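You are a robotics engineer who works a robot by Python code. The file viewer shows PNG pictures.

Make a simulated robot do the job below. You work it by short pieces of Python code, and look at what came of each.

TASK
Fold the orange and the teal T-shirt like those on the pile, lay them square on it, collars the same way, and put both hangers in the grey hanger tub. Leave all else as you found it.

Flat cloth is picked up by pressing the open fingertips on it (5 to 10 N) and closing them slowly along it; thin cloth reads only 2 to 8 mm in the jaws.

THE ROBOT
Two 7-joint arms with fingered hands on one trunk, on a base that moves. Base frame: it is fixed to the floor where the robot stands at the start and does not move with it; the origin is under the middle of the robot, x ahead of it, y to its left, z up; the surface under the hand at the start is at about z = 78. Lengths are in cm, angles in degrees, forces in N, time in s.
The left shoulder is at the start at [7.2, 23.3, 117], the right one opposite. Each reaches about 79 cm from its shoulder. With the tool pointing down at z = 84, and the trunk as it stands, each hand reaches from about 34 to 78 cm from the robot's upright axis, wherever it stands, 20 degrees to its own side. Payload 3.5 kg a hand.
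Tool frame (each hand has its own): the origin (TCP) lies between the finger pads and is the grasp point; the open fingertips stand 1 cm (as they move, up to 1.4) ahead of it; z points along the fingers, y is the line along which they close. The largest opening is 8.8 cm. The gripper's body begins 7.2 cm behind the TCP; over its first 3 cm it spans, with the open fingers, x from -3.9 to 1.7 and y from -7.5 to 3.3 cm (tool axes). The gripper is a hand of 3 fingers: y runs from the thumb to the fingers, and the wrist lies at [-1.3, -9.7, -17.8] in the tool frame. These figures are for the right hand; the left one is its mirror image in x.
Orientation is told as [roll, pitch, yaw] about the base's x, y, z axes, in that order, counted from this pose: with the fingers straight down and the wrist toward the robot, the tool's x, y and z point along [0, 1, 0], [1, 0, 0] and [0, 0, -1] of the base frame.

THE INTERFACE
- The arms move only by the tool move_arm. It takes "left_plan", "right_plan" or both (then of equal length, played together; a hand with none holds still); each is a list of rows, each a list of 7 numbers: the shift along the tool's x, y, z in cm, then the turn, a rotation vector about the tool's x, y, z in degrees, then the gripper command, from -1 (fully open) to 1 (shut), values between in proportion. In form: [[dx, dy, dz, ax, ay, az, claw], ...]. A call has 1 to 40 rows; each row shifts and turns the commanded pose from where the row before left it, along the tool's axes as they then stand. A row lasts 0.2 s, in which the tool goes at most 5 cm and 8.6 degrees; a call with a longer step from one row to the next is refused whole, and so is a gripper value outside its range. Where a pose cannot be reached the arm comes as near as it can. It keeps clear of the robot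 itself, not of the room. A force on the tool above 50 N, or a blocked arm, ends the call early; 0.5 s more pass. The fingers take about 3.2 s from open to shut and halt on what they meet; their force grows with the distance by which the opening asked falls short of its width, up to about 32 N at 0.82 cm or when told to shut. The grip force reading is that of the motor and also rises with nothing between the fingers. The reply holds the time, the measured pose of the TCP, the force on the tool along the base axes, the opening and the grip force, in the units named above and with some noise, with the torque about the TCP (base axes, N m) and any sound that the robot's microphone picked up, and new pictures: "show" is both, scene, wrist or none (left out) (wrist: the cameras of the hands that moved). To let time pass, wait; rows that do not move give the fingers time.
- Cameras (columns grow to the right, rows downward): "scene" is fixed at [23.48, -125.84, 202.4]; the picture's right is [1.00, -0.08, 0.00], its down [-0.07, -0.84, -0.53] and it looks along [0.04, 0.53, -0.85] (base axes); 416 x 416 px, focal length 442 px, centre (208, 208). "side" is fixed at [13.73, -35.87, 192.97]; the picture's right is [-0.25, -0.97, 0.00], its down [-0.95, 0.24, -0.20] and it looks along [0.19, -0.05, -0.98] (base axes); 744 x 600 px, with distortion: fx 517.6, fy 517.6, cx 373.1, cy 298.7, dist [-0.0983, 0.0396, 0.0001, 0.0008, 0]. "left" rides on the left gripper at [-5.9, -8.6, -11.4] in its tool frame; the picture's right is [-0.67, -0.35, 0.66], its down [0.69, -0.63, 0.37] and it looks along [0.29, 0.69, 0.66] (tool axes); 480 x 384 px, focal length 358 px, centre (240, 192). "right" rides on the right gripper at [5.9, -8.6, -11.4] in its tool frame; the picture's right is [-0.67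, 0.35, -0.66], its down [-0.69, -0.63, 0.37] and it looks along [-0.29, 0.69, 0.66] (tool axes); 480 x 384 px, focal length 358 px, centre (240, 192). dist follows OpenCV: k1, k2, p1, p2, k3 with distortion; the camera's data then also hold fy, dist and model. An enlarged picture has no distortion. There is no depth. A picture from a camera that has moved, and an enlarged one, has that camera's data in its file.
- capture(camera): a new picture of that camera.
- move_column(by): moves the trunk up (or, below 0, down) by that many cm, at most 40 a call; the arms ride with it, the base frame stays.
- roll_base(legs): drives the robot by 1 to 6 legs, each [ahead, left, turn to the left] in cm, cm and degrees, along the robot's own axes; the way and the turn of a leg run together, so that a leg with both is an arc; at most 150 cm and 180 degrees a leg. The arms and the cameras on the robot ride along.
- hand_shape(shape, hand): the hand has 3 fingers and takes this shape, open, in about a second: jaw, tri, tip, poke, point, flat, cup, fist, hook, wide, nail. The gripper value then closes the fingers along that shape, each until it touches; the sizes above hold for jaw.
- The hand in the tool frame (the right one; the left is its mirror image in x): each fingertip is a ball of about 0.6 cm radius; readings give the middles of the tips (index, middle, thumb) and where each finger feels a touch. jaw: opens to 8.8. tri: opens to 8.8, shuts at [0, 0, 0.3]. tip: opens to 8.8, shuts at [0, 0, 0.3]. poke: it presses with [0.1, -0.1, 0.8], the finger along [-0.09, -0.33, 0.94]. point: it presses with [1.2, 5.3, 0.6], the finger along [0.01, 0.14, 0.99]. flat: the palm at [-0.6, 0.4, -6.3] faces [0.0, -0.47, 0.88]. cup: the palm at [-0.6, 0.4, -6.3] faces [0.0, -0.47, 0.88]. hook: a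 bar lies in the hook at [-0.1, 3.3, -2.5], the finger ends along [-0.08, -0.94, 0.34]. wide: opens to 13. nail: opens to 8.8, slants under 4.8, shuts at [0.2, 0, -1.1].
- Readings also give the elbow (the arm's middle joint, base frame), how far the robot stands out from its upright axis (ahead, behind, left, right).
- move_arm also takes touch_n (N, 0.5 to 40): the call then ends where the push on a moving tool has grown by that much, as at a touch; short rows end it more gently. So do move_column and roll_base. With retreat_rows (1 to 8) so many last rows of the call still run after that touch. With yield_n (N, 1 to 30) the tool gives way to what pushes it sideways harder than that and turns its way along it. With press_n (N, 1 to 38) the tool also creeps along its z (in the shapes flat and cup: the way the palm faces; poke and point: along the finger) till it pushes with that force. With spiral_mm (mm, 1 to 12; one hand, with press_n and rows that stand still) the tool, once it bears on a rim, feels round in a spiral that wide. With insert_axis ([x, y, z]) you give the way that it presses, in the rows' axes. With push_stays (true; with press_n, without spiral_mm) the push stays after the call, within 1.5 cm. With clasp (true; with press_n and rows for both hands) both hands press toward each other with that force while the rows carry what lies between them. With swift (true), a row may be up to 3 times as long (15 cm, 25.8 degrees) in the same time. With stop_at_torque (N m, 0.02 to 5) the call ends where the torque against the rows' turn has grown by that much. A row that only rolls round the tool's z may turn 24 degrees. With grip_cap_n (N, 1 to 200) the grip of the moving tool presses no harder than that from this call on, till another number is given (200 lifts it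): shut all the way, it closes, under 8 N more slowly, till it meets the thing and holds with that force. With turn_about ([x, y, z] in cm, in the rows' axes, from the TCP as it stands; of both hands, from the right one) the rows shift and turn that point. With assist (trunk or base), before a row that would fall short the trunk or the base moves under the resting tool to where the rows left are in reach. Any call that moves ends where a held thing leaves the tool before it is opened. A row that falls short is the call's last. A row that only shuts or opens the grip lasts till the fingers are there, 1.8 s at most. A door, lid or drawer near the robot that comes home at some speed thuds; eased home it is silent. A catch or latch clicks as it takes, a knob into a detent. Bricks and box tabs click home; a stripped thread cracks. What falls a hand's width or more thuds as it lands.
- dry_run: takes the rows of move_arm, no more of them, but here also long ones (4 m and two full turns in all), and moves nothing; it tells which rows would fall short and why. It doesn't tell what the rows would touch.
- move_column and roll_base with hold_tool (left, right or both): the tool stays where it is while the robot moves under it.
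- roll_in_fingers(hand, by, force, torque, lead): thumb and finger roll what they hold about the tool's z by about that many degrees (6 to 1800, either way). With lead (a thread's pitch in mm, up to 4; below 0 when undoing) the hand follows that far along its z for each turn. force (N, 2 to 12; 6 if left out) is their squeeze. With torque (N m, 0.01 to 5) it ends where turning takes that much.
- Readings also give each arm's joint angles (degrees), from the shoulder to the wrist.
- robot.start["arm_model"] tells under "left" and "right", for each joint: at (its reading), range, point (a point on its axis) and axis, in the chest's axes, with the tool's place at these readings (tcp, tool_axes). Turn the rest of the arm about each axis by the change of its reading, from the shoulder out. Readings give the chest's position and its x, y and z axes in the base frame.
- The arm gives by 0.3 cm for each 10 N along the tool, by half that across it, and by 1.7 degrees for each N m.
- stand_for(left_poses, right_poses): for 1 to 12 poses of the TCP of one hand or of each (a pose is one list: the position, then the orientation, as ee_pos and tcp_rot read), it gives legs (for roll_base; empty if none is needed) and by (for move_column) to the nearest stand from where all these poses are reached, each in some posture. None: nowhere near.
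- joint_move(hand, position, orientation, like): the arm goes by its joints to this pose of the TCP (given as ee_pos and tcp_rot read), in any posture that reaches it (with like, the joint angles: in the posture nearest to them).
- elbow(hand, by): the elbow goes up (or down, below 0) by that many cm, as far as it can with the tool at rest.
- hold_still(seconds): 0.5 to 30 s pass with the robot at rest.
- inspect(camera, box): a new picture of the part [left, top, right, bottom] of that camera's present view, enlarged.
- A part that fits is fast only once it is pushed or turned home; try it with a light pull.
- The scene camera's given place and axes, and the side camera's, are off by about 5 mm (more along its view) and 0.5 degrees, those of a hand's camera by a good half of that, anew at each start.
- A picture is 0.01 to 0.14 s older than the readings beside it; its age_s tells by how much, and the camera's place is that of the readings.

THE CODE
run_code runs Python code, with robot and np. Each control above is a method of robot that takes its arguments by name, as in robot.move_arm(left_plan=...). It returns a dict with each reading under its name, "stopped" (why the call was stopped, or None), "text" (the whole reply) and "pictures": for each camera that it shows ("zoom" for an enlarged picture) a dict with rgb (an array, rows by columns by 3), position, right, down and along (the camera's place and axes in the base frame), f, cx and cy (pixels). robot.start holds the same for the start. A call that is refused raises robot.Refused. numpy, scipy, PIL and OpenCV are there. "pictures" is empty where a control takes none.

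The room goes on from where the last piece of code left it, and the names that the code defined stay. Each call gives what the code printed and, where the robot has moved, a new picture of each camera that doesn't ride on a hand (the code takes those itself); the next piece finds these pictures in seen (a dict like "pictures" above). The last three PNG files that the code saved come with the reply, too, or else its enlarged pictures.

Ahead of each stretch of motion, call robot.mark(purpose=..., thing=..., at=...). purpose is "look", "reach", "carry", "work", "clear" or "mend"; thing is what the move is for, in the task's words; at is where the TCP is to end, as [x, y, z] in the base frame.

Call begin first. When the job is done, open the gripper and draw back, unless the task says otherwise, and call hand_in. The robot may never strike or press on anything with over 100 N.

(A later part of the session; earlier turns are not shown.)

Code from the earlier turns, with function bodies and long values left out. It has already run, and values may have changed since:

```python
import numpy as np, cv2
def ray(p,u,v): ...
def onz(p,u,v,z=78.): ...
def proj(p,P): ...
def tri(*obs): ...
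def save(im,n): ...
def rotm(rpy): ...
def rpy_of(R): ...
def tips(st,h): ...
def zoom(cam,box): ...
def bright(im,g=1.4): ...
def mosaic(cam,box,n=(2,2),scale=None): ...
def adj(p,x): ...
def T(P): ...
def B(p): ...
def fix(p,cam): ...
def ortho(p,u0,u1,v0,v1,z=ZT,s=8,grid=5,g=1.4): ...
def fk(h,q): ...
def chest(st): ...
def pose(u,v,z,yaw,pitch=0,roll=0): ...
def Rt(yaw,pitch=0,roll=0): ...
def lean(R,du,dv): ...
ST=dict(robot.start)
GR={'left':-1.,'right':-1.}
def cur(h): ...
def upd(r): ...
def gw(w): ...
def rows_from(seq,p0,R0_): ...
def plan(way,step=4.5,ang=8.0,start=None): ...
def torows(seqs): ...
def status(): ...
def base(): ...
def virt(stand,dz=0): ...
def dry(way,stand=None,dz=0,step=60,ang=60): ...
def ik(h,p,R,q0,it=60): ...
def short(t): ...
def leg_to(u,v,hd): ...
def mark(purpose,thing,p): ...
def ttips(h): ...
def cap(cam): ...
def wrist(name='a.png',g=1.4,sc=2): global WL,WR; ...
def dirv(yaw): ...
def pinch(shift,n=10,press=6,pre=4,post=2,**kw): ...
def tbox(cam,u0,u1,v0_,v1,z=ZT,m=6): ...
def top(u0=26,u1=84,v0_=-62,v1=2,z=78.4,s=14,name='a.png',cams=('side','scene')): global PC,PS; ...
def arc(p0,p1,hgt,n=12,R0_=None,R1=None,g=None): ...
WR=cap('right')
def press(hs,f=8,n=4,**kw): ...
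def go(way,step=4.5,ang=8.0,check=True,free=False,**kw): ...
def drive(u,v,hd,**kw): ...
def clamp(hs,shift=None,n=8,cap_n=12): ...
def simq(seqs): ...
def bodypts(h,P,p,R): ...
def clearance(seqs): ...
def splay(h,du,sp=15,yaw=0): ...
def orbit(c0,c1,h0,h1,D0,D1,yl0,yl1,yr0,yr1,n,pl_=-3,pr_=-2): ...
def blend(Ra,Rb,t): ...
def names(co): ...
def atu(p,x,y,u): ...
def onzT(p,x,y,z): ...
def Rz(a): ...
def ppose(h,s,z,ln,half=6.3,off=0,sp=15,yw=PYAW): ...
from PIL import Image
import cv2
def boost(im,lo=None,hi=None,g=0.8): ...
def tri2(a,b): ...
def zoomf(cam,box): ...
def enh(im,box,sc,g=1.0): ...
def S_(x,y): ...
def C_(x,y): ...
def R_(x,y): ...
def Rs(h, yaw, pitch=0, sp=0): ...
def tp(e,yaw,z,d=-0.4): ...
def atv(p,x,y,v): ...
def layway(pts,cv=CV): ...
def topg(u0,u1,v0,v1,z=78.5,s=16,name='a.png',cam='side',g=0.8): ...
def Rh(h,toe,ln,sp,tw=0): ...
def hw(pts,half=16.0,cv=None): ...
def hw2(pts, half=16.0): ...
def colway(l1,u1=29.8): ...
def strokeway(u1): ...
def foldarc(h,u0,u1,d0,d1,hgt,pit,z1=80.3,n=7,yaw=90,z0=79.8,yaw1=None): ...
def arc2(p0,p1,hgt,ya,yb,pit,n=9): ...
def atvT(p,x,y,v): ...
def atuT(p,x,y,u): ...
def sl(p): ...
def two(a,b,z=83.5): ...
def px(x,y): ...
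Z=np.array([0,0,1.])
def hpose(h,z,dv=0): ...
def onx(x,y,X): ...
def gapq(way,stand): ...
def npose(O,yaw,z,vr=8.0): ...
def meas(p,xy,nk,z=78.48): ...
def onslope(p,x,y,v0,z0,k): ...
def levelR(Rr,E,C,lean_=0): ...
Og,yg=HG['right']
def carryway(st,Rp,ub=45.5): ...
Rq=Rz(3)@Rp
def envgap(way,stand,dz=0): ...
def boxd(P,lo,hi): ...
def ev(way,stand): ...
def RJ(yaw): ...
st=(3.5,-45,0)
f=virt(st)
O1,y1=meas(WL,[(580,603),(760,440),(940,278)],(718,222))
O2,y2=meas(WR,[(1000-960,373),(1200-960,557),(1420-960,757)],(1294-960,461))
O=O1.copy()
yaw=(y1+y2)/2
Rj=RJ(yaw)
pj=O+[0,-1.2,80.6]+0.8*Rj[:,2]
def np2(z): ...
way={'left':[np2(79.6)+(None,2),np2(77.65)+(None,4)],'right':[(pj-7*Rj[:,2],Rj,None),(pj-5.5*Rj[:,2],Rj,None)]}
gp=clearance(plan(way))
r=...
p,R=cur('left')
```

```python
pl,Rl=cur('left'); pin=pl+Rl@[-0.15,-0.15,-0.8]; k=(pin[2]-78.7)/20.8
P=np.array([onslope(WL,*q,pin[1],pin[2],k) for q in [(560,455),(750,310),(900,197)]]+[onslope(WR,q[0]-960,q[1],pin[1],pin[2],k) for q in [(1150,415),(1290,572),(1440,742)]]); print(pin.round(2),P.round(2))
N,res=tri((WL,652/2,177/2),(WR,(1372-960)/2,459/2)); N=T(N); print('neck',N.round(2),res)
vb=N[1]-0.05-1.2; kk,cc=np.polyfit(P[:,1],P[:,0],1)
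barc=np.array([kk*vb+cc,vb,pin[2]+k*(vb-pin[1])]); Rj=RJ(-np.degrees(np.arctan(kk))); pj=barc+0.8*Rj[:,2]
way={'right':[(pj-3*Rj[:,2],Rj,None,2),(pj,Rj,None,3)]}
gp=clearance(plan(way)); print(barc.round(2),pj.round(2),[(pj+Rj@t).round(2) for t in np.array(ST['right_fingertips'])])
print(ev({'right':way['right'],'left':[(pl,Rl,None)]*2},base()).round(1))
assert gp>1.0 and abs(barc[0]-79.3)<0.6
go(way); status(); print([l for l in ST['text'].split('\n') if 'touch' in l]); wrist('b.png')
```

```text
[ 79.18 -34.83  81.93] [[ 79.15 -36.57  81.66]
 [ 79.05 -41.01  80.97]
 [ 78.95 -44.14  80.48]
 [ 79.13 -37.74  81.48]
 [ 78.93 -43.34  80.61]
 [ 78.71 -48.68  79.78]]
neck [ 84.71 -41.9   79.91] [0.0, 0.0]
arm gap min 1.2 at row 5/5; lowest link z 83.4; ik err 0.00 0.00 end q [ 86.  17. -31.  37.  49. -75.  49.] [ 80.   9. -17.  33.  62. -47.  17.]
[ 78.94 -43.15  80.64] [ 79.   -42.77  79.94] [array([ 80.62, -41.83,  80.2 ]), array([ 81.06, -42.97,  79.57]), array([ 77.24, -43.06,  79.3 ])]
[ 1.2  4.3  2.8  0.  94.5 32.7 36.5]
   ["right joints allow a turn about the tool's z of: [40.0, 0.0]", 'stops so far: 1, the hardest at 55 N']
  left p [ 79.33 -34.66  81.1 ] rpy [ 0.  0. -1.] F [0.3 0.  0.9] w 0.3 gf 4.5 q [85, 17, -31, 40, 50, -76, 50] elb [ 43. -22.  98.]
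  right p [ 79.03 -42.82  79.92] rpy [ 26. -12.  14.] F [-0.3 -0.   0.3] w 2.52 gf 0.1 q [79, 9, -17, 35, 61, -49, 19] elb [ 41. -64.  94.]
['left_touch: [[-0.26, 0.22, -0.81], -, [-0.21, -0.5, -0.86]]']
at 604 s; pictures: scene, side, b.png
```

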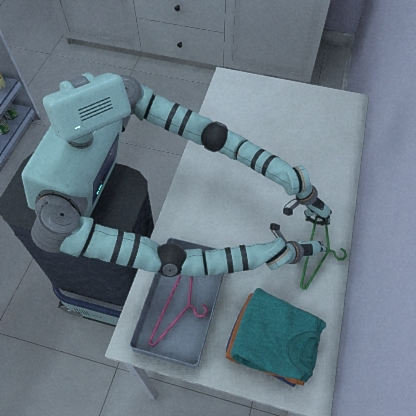

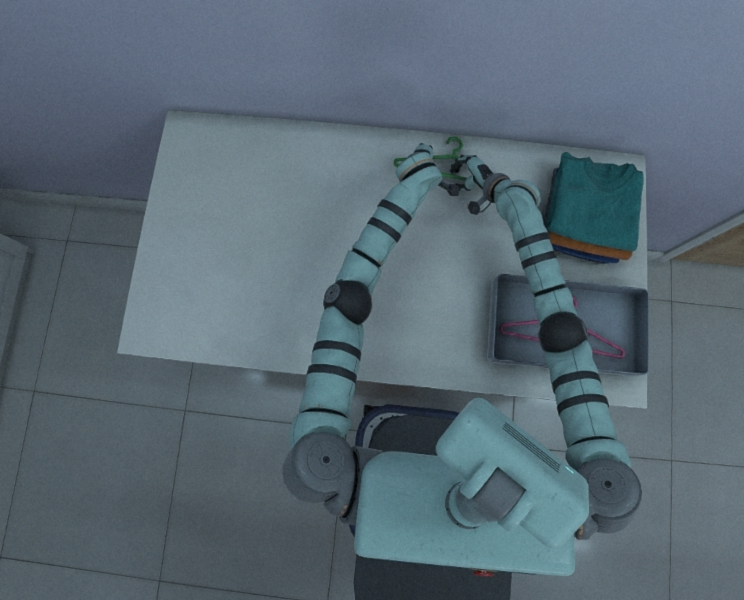

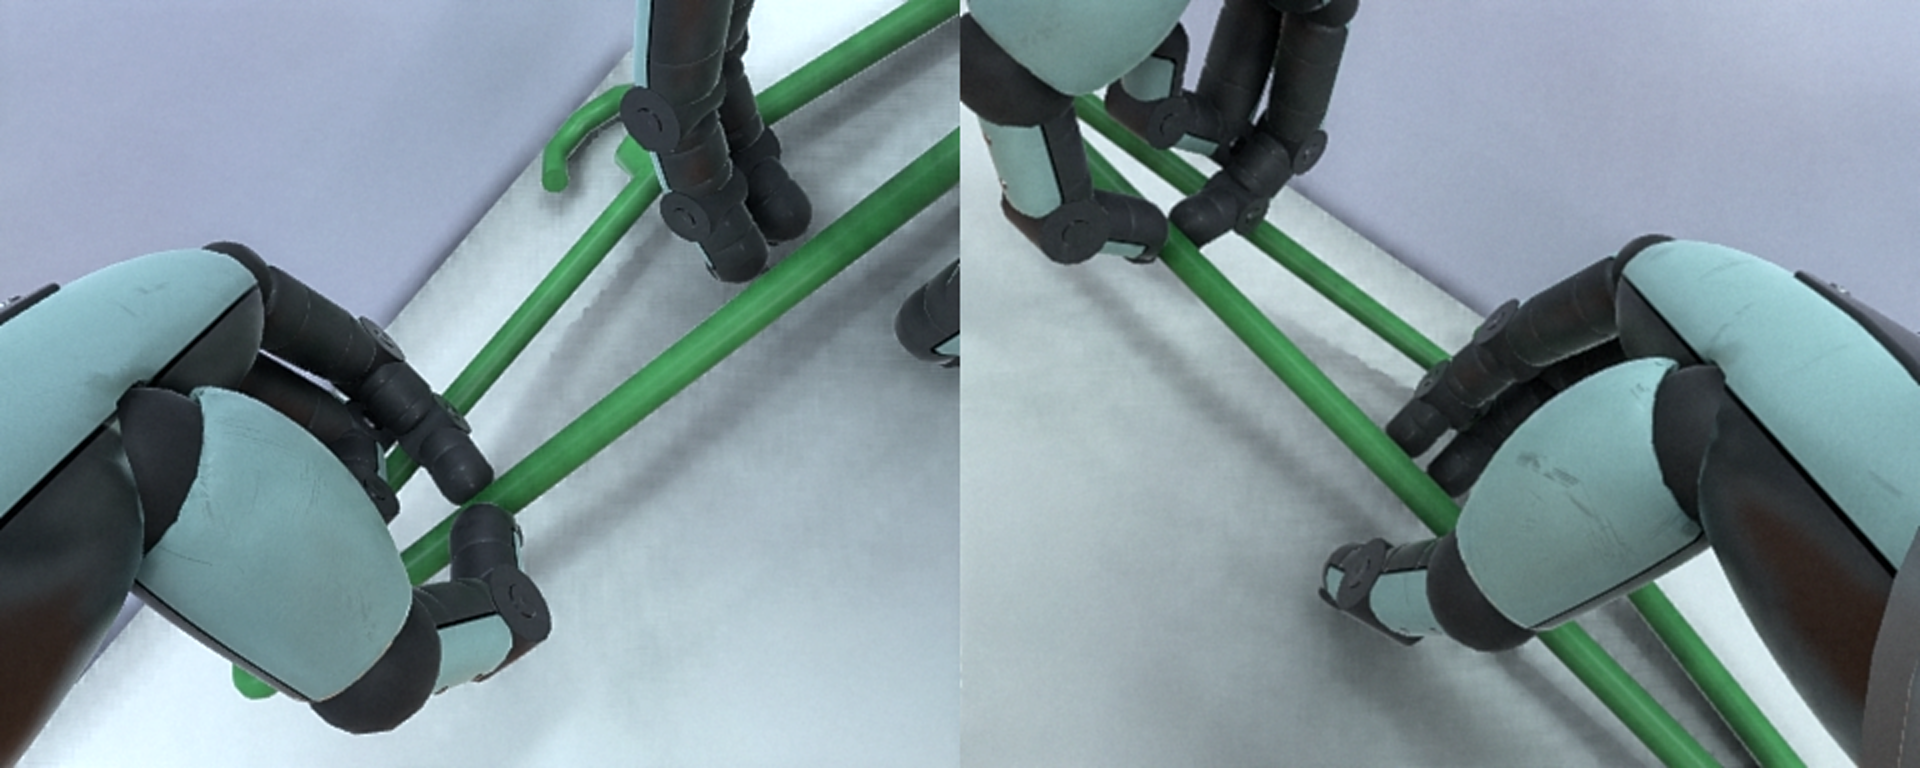

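```python
r=upd(robot.move_arm(right_plan=[[0,0,0,0,0,0,1.]]*5,grip_cap_n=14)); GR['right']=1.
status(); print([l for l in r['text'].split('\n') if 'touch' in l or 'fingertips' in l],r['stopped']); wrist('a.png')
assert ST['right_grip_width']<0.3 and r['stopped'] is None
pl,Rl=cur('left'); pr,Rr=cur('right')
way={'left':[(pl,Rl,gw(1.9),3),(pl+[-0.3,1.0,4.5],Rl,gw(1.9),2),([75,-27,91],Rt(0),gw(1.9),2),([68,-17,96],Rt(0),gw(1.9),4),([62,-14,98],Rt(0),gw(1.9),4)],
     'right':[(pr,Rr,1.,3),(pr,Rr,1.,2),(pr+[0,0,2],Rz(10)@splay('right',11,22),1.,2),([77.5,-42.8,87.5],Rz(0)@splay('right',10,14),1.,4),([73,-44,95],Rz(-10)@splay('right',8,12),1.,4)]}
gp=clearance(plan(way)); assert gp>1.0
try: go(way)
except RuntimeError as e: print(e)
status(); print([l for l in ST['text'].split('\n') if 'touch' in l or 'fingertips' in l]); wrist('b.png')
z=zoom('scene',tbox('scene',64,88,-60,-28,z=90,m=6)); save(cv2.resize(bright(z['rgb'],1.5),None,fx=2,fy=2,interpolation=cv2.INTER_CUBIC),'c.png'); zf=fix(z,'scene')
```

```text
left p [ 79.33 -34.64  81.1 ] rpy [ 0.  0. -1.] F [-0.1  0.6  1.1] w 0.3 gf 4.9 q [85, 17, -31, 40, 50, -76, 50] elb [ 43. -22.  98.]
  right p [ 79.07 -42.83  79.86] rpy [ 26. -12.  14.] F [ 0.3 -0.3  0.5] w 0.0 gf 13.5 q [79, 9, -17, 35, 61, -48, 19] elb [ 41. -64.  94.]
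['left_fingertips: [[-0.31, 0.64, -1.0], [0.66, -0.16, -4.78], [-0.31, -1.06, -1.18]]', 'left_touch: [[-0.29, 0.16, -0.82], -, [-0.1, -0.52, -0.73]]', 'right_fingertips: [[0.6, 0.47, 0.29], [-0.89, 0.07, 0.1], [0.07, -0.1, 0.07]]', 'right_touch: [[0.82, 0.8, -0.91], -, -]'] None
arm gap min 1.2 at row 1/16; lowest link z 83.3; ik err 0.01 0.00 end q [  62.   54.   -5.  103.   97. -130.   76.] [  82.    7.  -16.   71.   40. -108.   83.]
   ["left joints allow a turn about the tool's z of: [100.0, -70.0]", "right joints allow a turn about the tool's z of: [50.0, -100.0]", 'stops so far: 1, the hardest at 55 N']
  left p [ 61.8  -13.98  97.84] rpy [-0. -0.  0.] F [ 0.2 -0.2  0.6] w 1.92 gf 0.1 q [62, 57, -6, 104, 98, -128, 77] elb [34. -0. 97.]
  right p [ 72.86 -43.91  95.05] rpy [ 12.  -8. -10.] F [-2.   1.5  2.9] w 0.0 gf 14.1 q [84, 12, -23, 72, 47, -107, 88] elb [ 42. -65.  96.]
['left_fingertips: [[-0.14, 1.56, -1.09], [0.67, -0.34, -4.02], [-0.22, -1.6, -1.08]]', 'right_fingertips: [[0.6, 0.47, 0.29], [-0.89, 0.07, 0.1], [0.02, -0.02, 0.07]]']
at 612 s; pictures: scene, side, a.png, b.png, c.png
```

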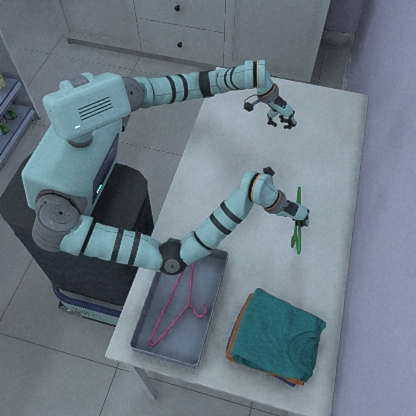

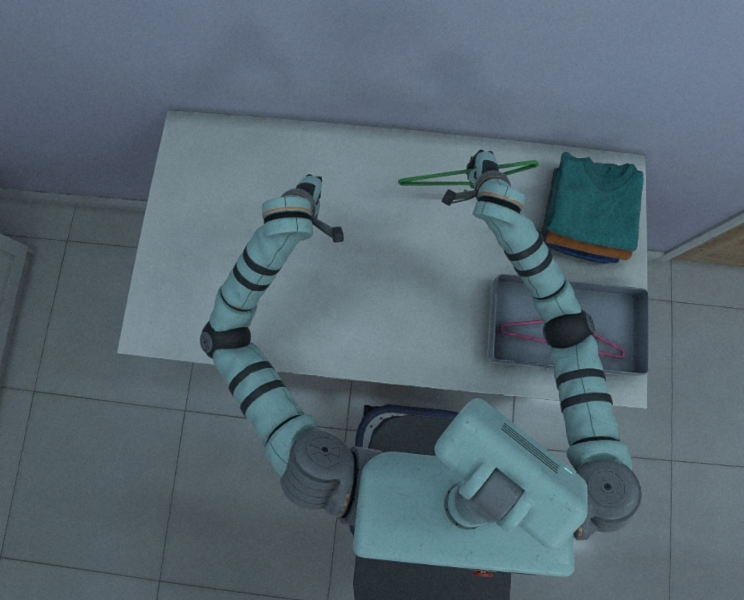

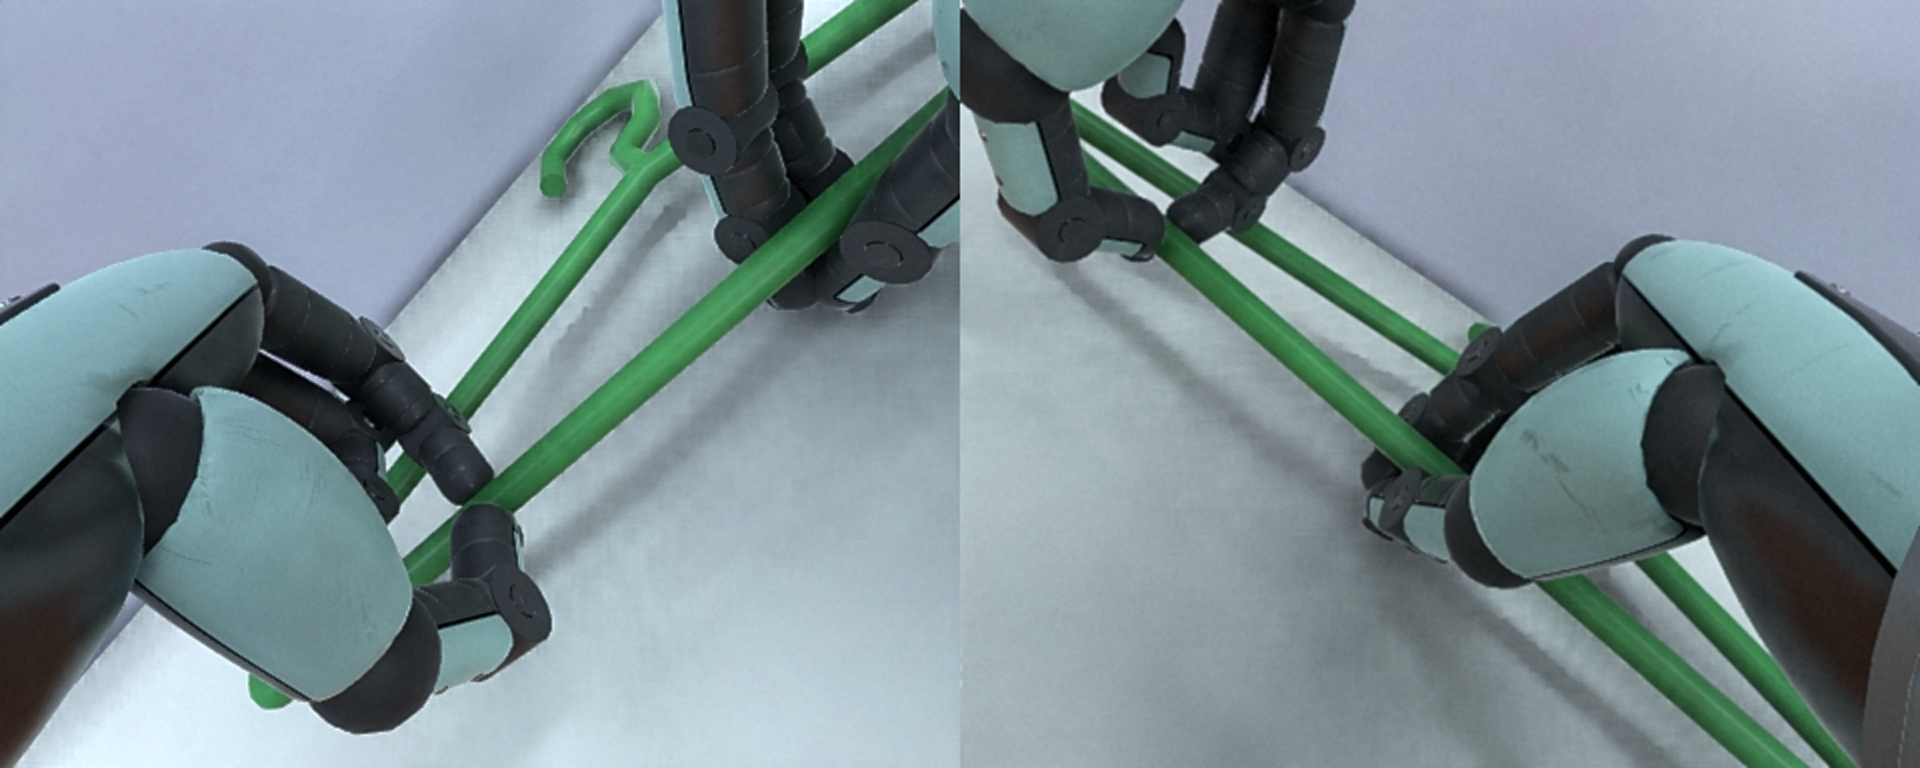

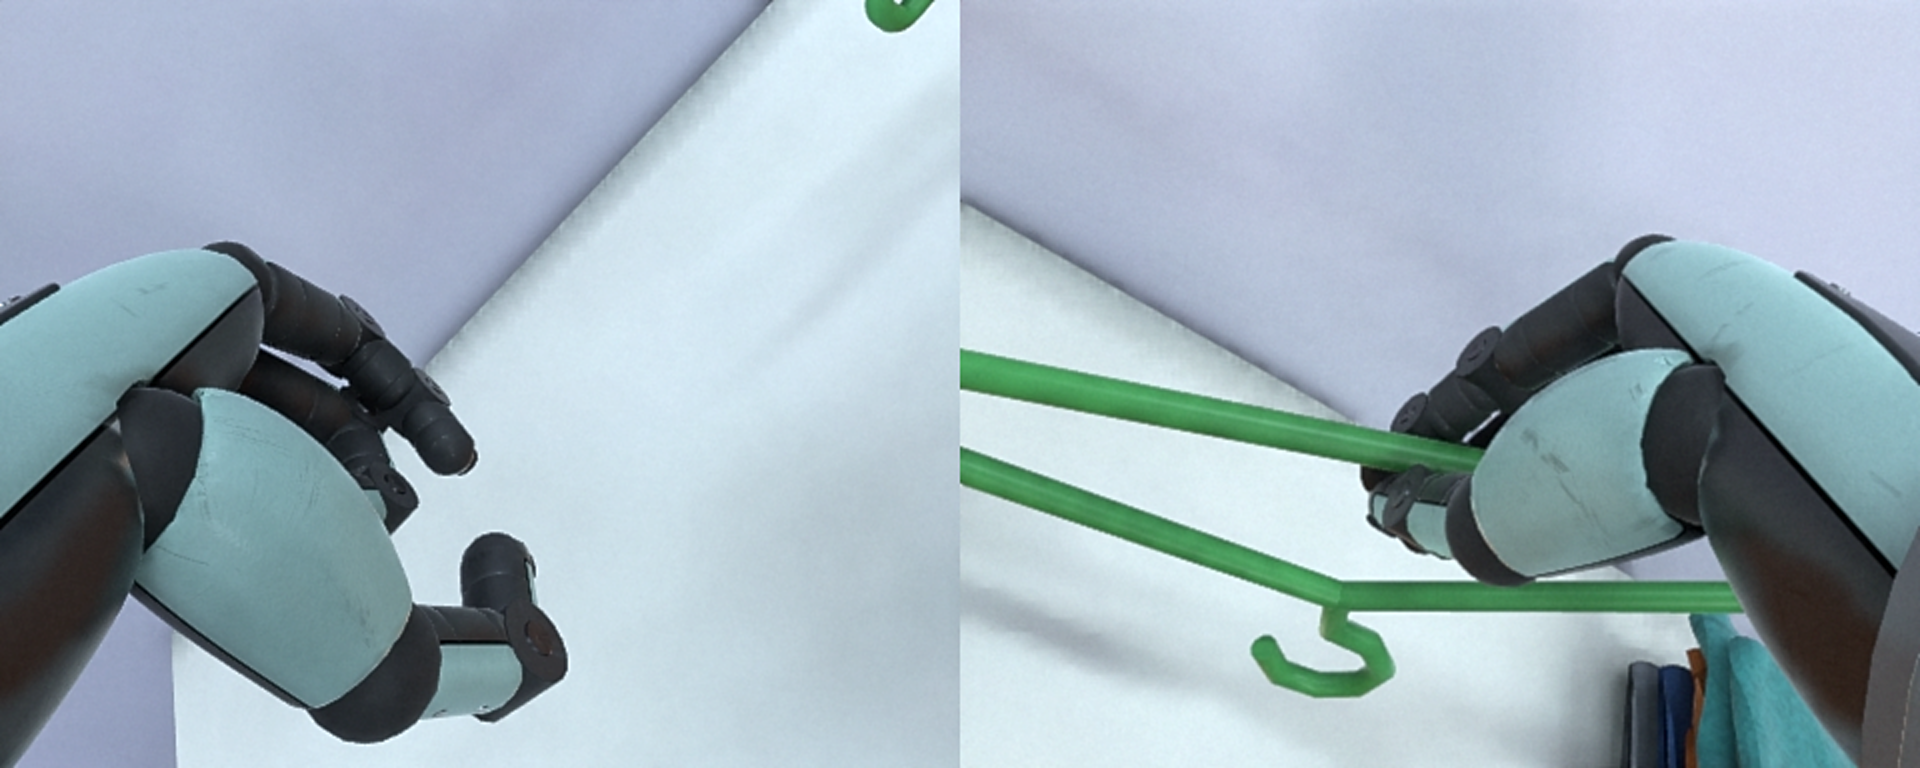

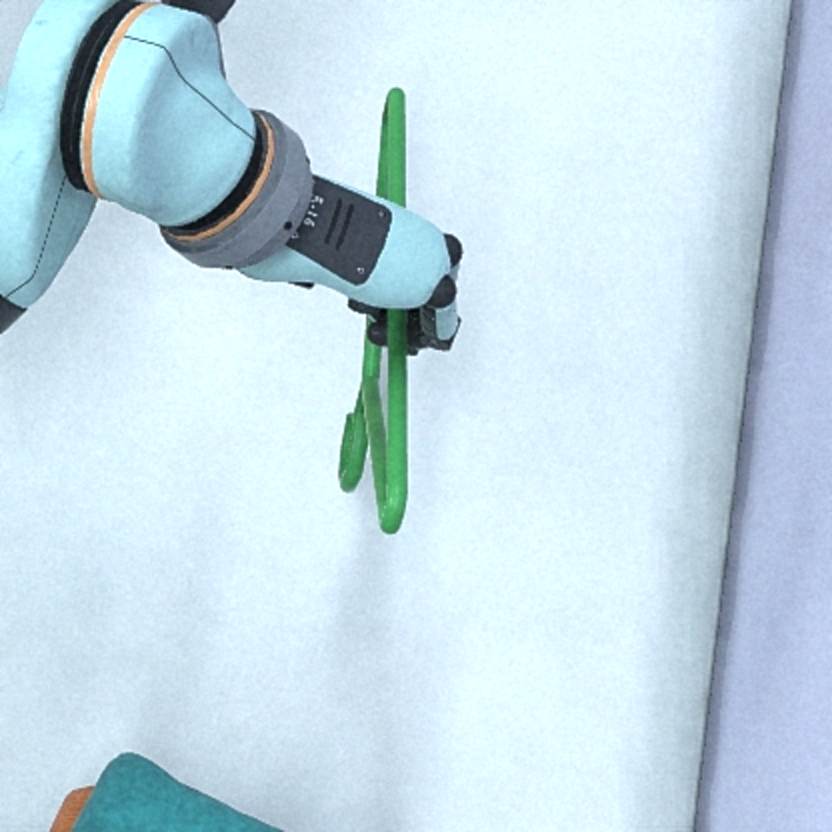

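```python
drive(-14,-46,0); status()
ps=zoomf('side',tbox('side',48,62,-62,-28,z=92,m=6)); Image.fromarray(bright(ps['rgb'],1.6)).save('a.png')
z=zoom('scene',tbox('scene',48,62,-60,-28,z=90,m=6)); save(cv2.resize(bright(z['rgb'],1.5),None,fx=2,fy=2,interpolation=cv2.INTER_CUBIC),'c.png'); zf=fix(z,'scene')
wrist('b.png')
```

```text
drive [-17.2  -1.5  -0.1] None [-14.64 -46.34   0.11]
  left p [ 44.47 -15.5   97.84] rpy [-0. -0.  0.] F [-0.9  0.   0.6] w 1.92 gf 0.0 q [62, 57, -6, 104, 98, -128, 76] elb [16. -2. 97.]
  right p [ 55.45 -45.49  95.01] rpy [ 12.  -8. -10.] F [-0.1  0.7  0.5] w 0.0 gf 13.8 q [84, 12, -23, 72, 47, -107, 88] elb [ 25. -66.  96.]
at 614 s; pictures: scene, side, a.png, c.png, b.png
```

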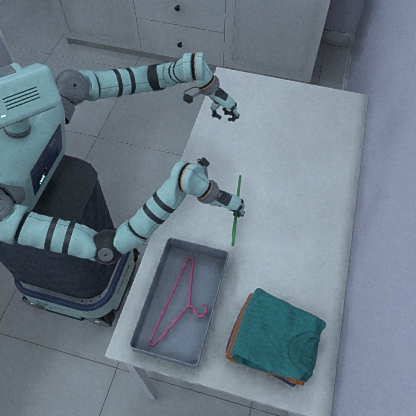

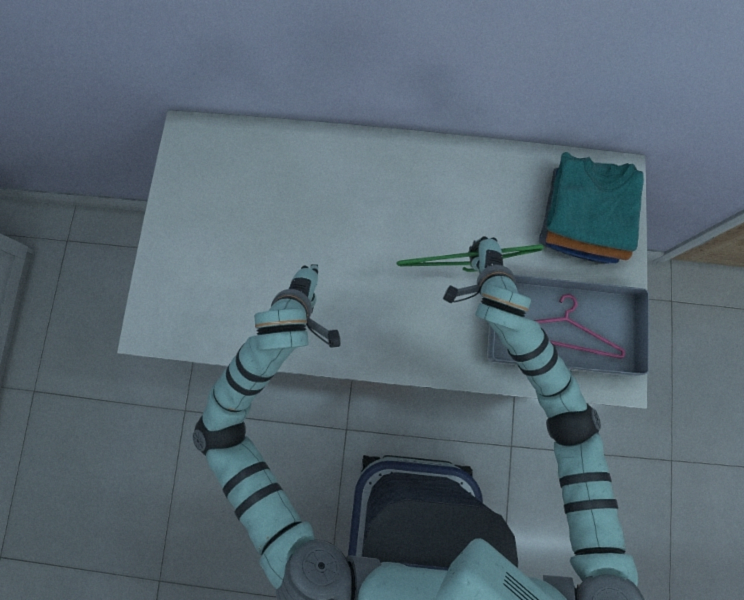

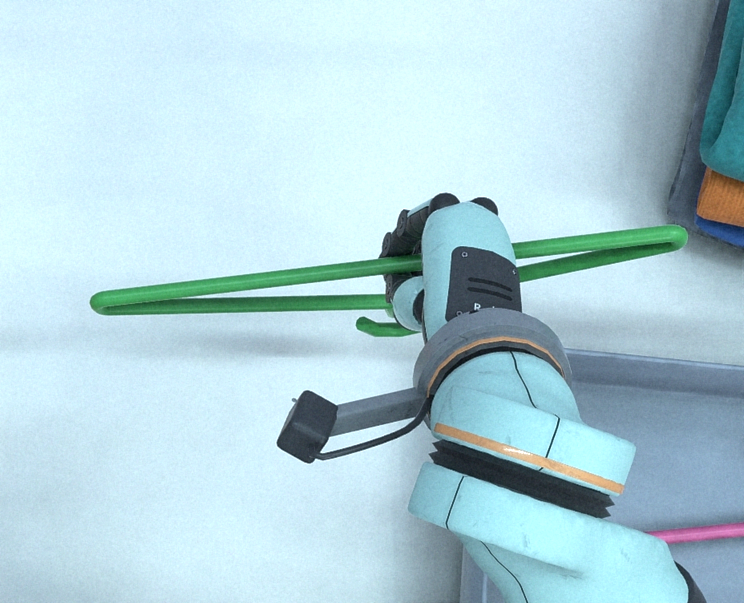

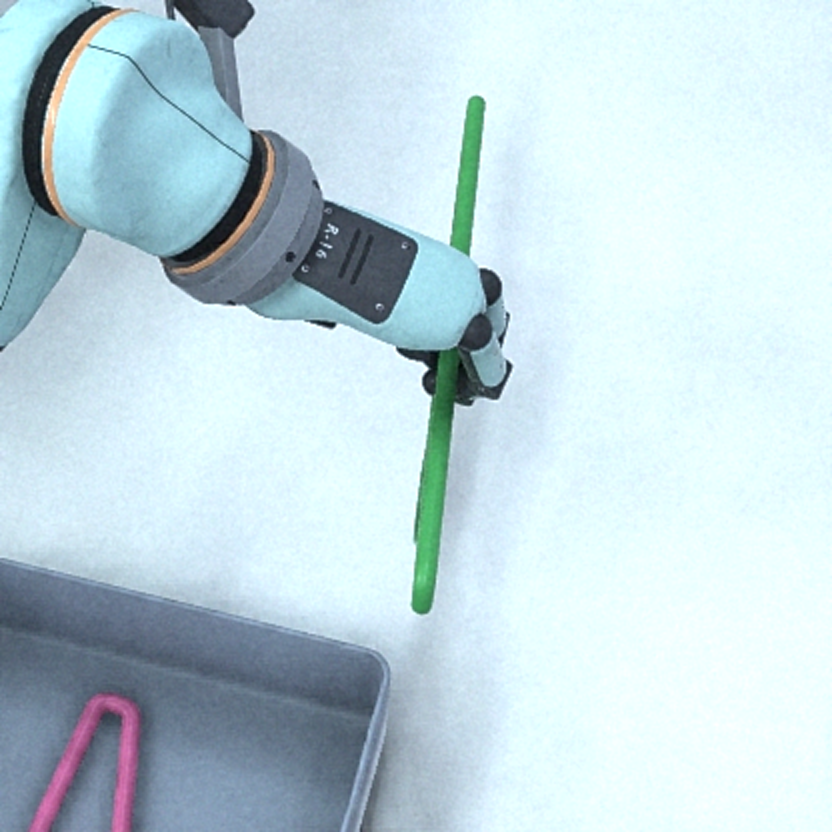

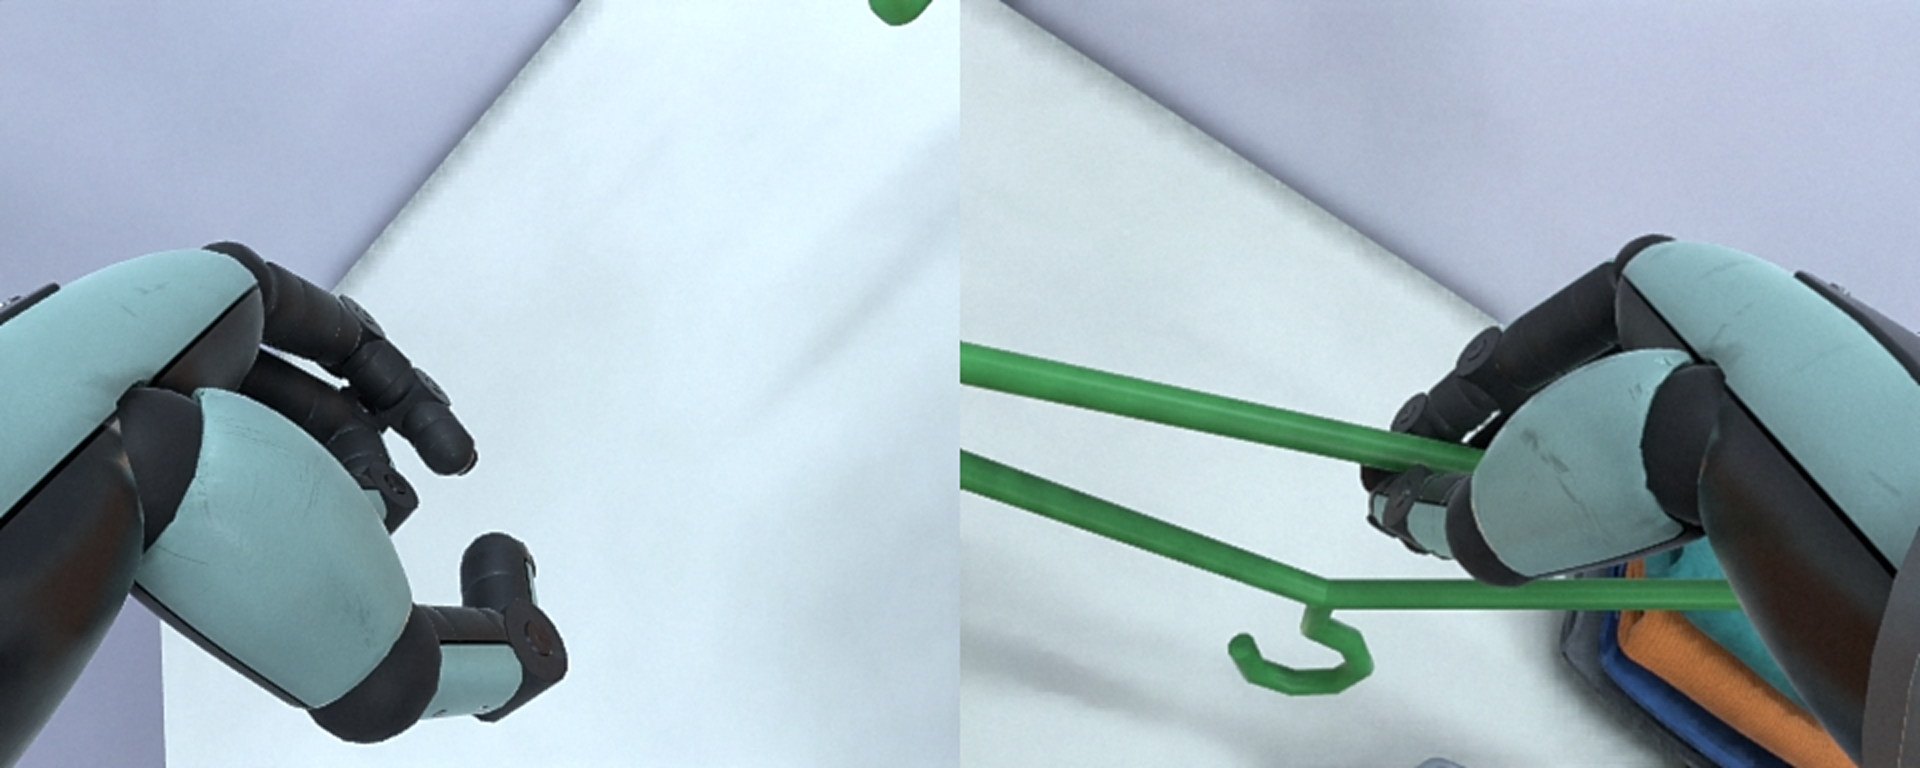

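```python
E1,res=tri((ps,678,235),(zf,423/2,590/2)); E1=T(E1); print('right end',E1.round(1),res)
E2,res=tri((ps,99,299),(zf,477/2,105/2)); E2=T(E2); print('left end',E2.round(1),res)
pr,Rr=cur('right'); M=(E1+E2)/2; b_=(E1-E2)/np.linalg.norm(E1-E2)
print('mid',M.round(1),'len',np.linalg.norm(E1-E2).round(1),'yaw',np.degrees(np.arctan2(b_[0],-b_[1])).round(1),'tilt',np.degrees(np.arcsin(b_[2])).round(1),'mid in tool',(Rr.T@(M-pr)).round(1))
H,res=tri((ps,364,322),(WR,(1241-960)/2,648/2)); print('hook tip',T(H).round(1),res)
```

```text
right end [ 57.4 -57.6  99.6] [0.04, 0.04]
left end [ 53.6 -31.1  92.1] [0.06, 0.06]
mid [ 55.5 -44.3  95.9] len 27.8 yaw 8.2 tilt 15.6 mid in tool [ 1.3 -0.  -0.6]
hook tip [ 55.5 -45.1  86.4] [0.15, 0.15]
at 614 s; pictures: none, as the robot has not moved
```

```python
Rg=Rz(4)@Rq; MT=np.array([1.3,0,-0.6])
Rm=blend(Rr,Rg,0.35)
way={'right':[(np.array([54,-51,99])-Rm@MT,Rm,None),(np.array([52,-65,98.5])-Rg@MT,Rg,None),(np.array([51.8,-68.6,95.5])-Rg@MT,Rg,None,2),(np.array([51.8,-68.7,91.6])-Rg@MT,Rg,None,3)]}
clearance(plan(way,3,6))
go(way,3,6); status()
top(32,62,-92,-48,88,13,'a.png'); wrist('b.png')
```

```text
arm gap min 19.0 at row 1/13; lowest link z 85.3; ik err 0.01 0.02 end q [  62.   56.   -7.  104.   97. -128.   76.] [  66.   26.    2.   86.   69. -134.   87.]
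   ["right joints allow a turn about the tool's z of: [90.0, -110.0]", 'stops so far: 1, the hardest at 55 N']
  left p [ 44.45 -15.58  97.91] rpy [-0. -0.  0.] F [-0.3  0.8  1.8] w 1.92 gf 0.0 q [62, 57, -6, 104, 98, -128, 76] elb [16. -2. 97.]
  right p [ 51.27 -69.83  90.75] rpy [ 11.   8. -21.] F [-1.4  0.3 -0.2] w 0.0 gf 13.8 q [66, 26, 2, 87, 69, -136, 88] elb [ 21. -77.  91.]
at 617 s; pictures: scene, side, a.png, b.png
```

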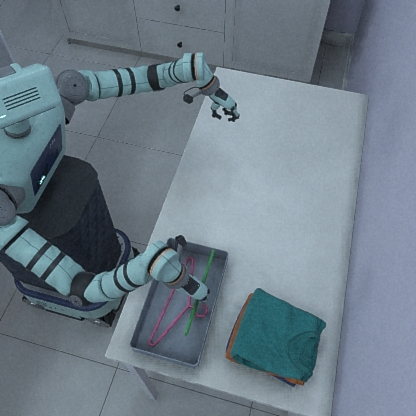

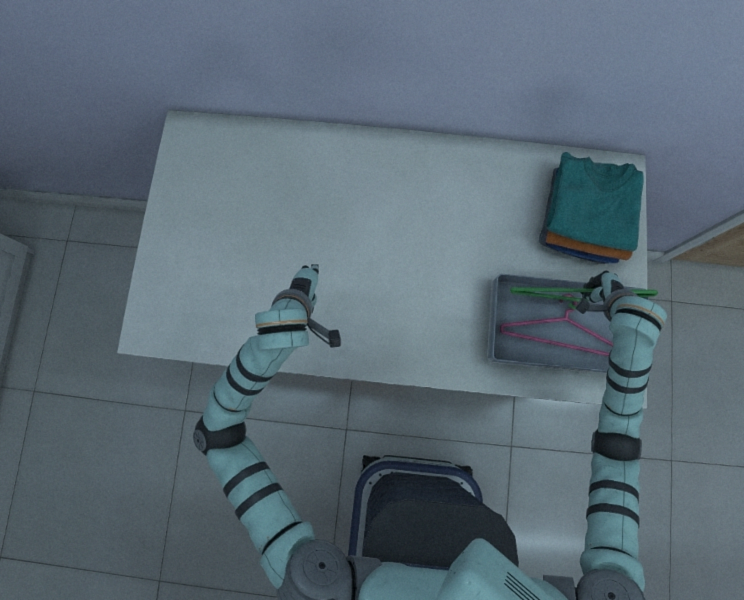

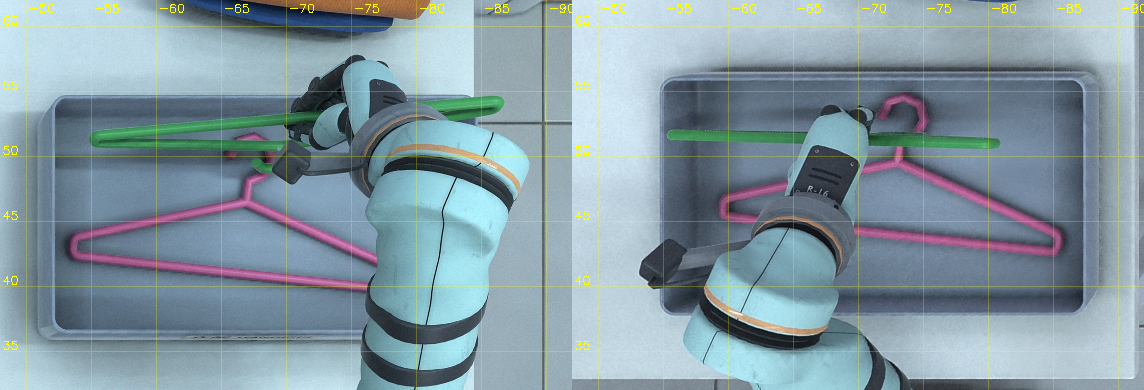

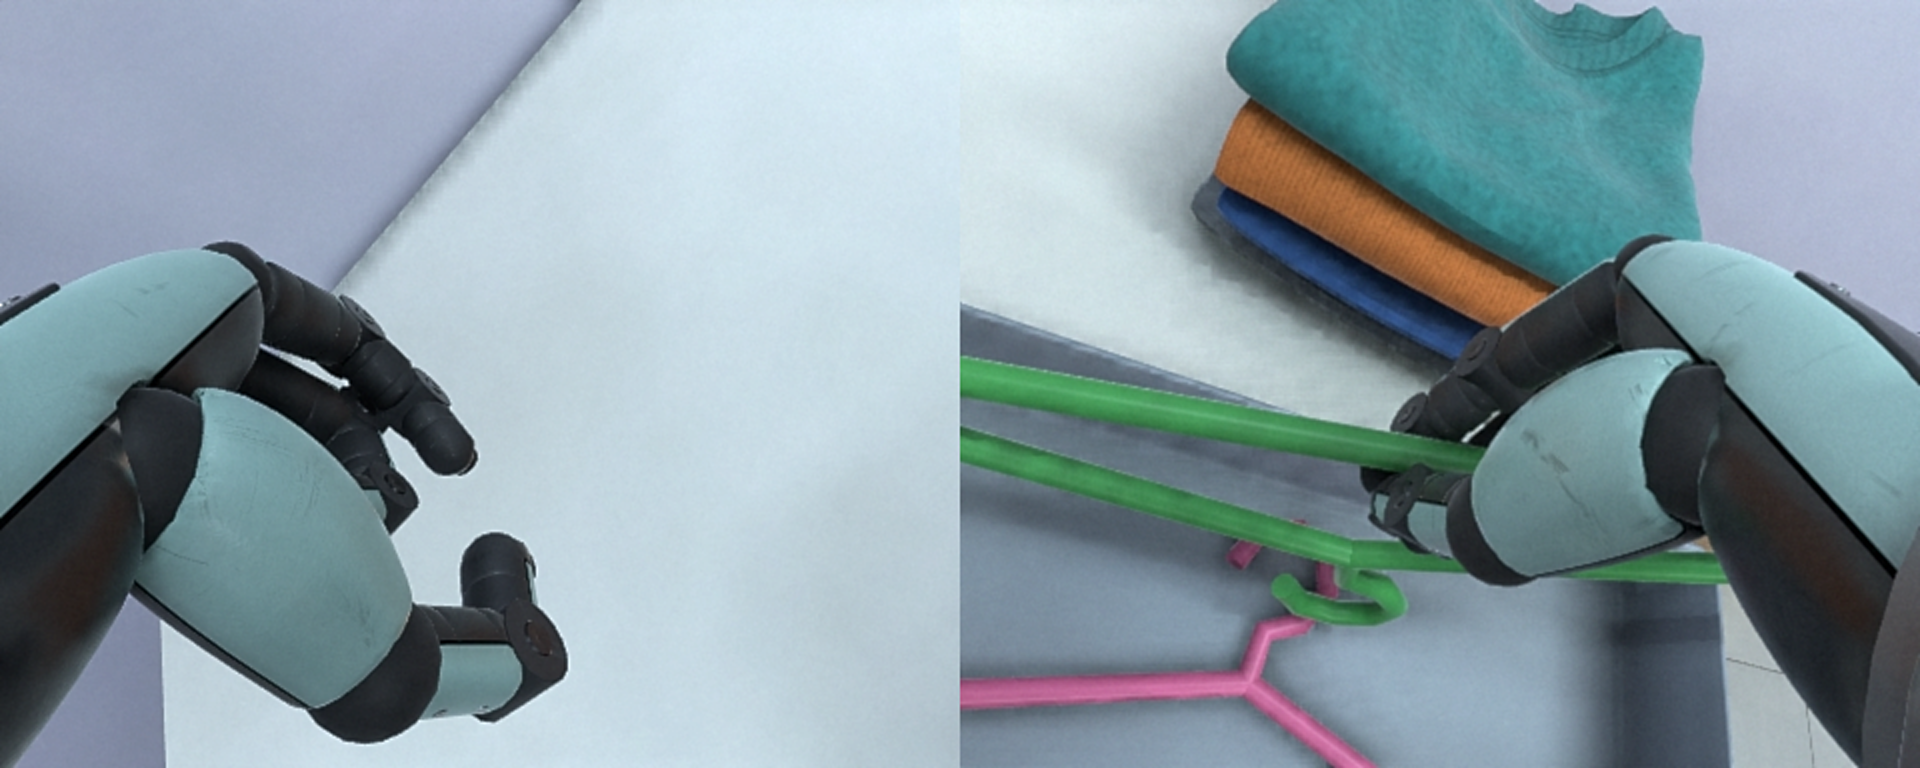

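```python
pts=[(51.9,-68.7,90.4),(50.6,-68.8,89.5),(48.3,-69.1,88.8),(45.5,-69.5,87.2),(43.4,-69.8,85.0),(42.7,-69.9,83.2),(42.6,-69.9,81.6)]
way={'right':[(np.array(q)-Rg@MT,Rg,None) for q in pts]}
clearance(plan(way,2,6))
try: go(way,2,6,touch_n=8)
except RuntimeError as e: print(e)
status(); print([l for l in ST['text'].split('\n') if 'right_touch' in l],ttips('right'))
top(32,62,-92,-48,80,13,'a.png'); wrist('b.png')
```

```text
arm gap min 39.7 at row 3/10; lowest link z 76.0; ik err 0.01 0.00 end q [  62.   56.   -7.  104.   97. -128.   76.] [  42.   24.    2.  109.   66. -132.   88.]
   ["right joints allow a turn about the tool's z of: [30.0, -150.0]", 'stops so far: 1, the hardest at 55 N']
  left p [ 44.44 -15.57  97.9 ] rpy [-0. -0.  0.] F [-0.3  0.8  1.7] w 1.92 gf 0.0 q [62, 56, -6, 104, 98, -128, 76] elb [16. -2. 97.]
  right p [ 42.03 -70.85  80.78] rpy [ 11.   8. -21.] F [-1.9 -0.2  1.3] w 0.0 gf 14.5 q [42, 24, 2, 110, 67, -133, 89] elb [ 12. -79.  82.]
['right_touch: [[0.64, 0.61, -1.29], -, -]'] [[ 42.61 -70.56  80.44]
 [ 41.76 -71.66  80.5 ]
 [ 42.14 -70.85  80.75]]
at 624 s; pictures: scene, side, a.png, b.png
```

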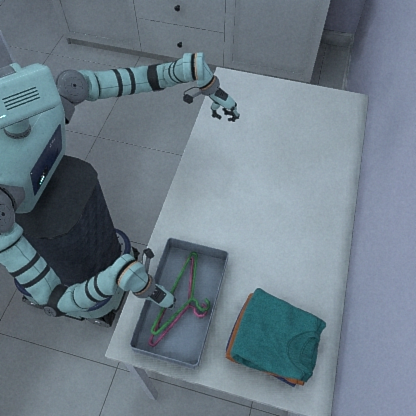

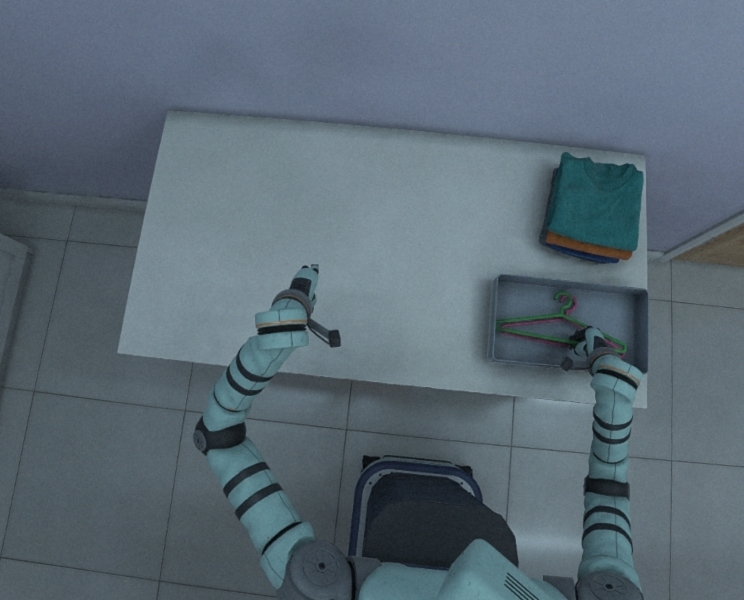

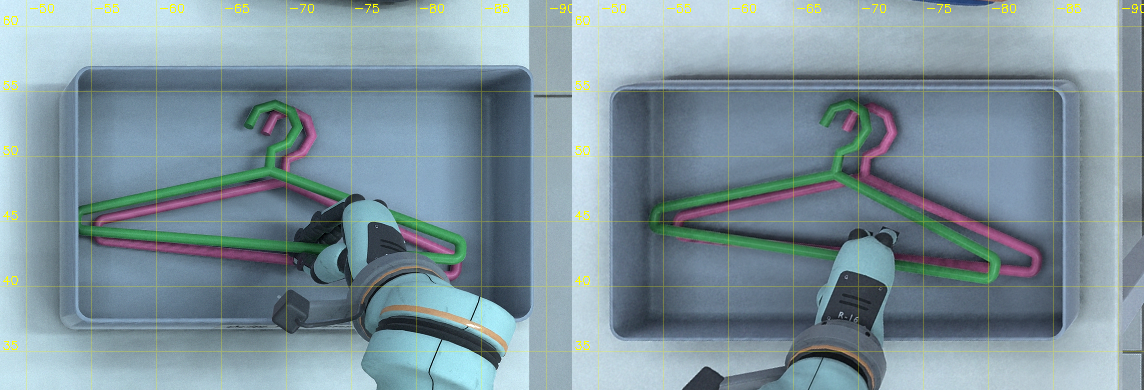

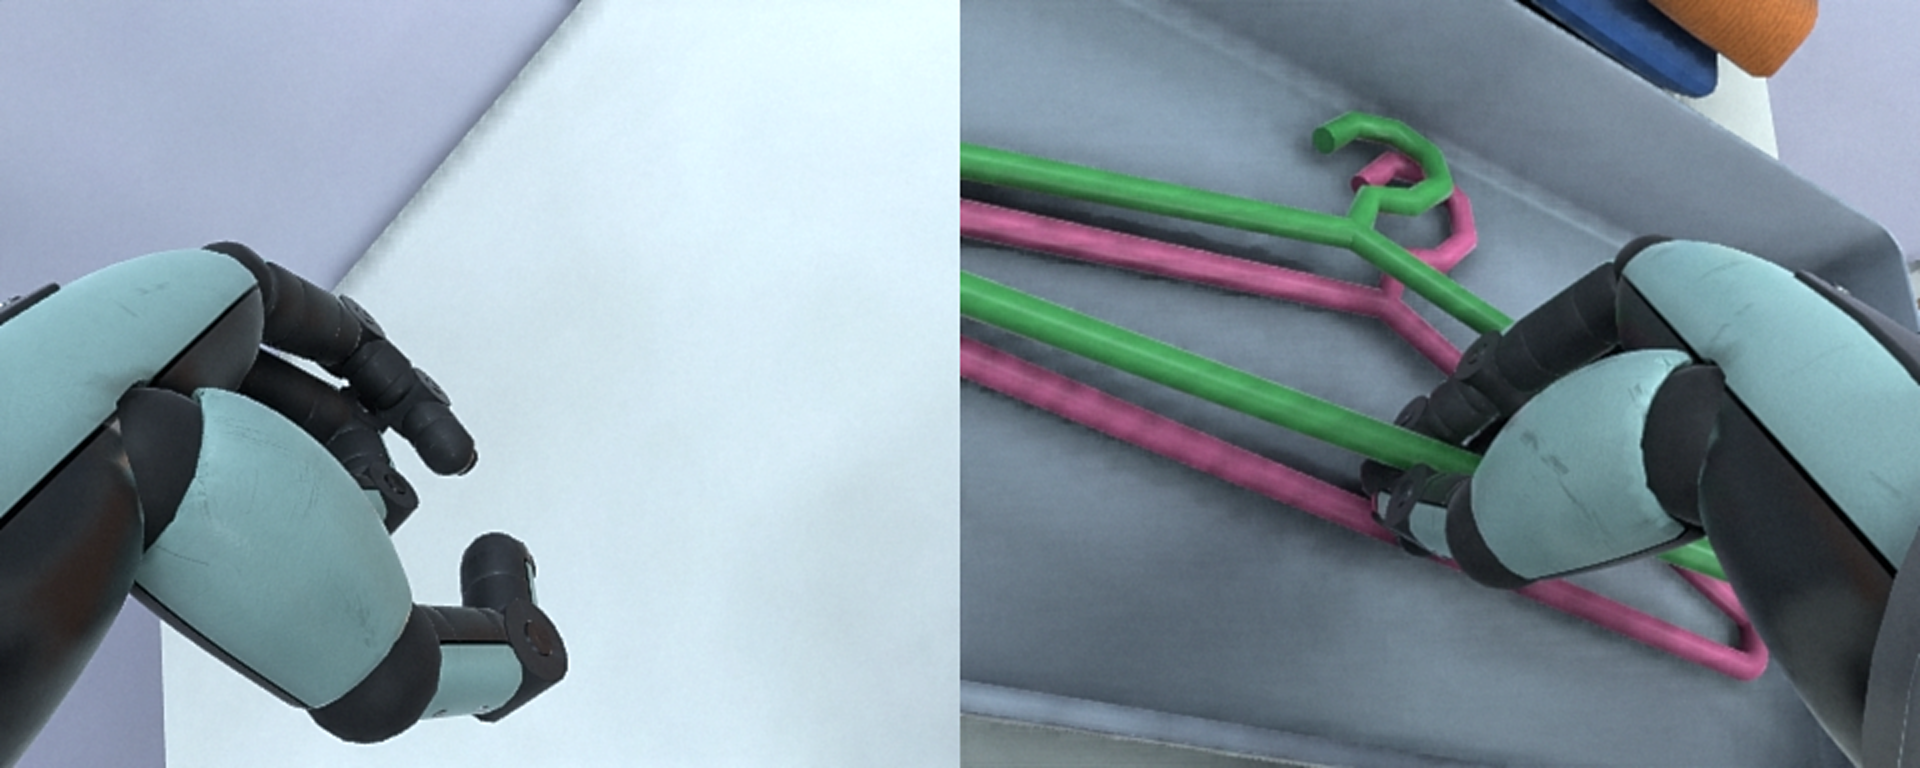

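```python
p,R=cur('right'); p=p+[0.2,-1.0,-0.1]
go({'right':[(p,R,None,2)]},touch_n=8)
mark('clear','green hanger',[36,-68,99])
way={'right':[(p+[0.3,0,0],R,gw(2.8),6),(p+[0.6,0,4],R,gw(2.8),2),(p+[0.5,1,10],Rz(8)@R,gw(3.5),2)]}
go(way,free=True); status()
top(32,62,-92,-48,79.5,13,'a.png'); wrist('b.png')
```

```text
["right joints allow a turn about the tool's z of: [30.0, -150.0]", 'stops so far: 1, the hardest at 55 N']
   ["right joints allow a turn about the tool's z of: [50.0, -120.0]", 'stops so far: 1, the hardest at 55 N']
  left p [ 44.43 -15.58  97.91] rpy [-0. -0.  0.] F [-0.1  0.4  1. ] w 1.92 gf 0.0 q [62, 57, -6, 104, 98, -128, 76] elb [16. -2. 97.]
  right p [ 42.71 -70.84  90.66] rpy [ 11.   8. -13.] F [-0.8  1.8  0.3] w 3.59 gf 0.1 q [55, 38, -2, 109, 96, -145, 103] elb [ 17. -84.  89.]
at 628 s; pictures: scene, side, a.png, b.png
```

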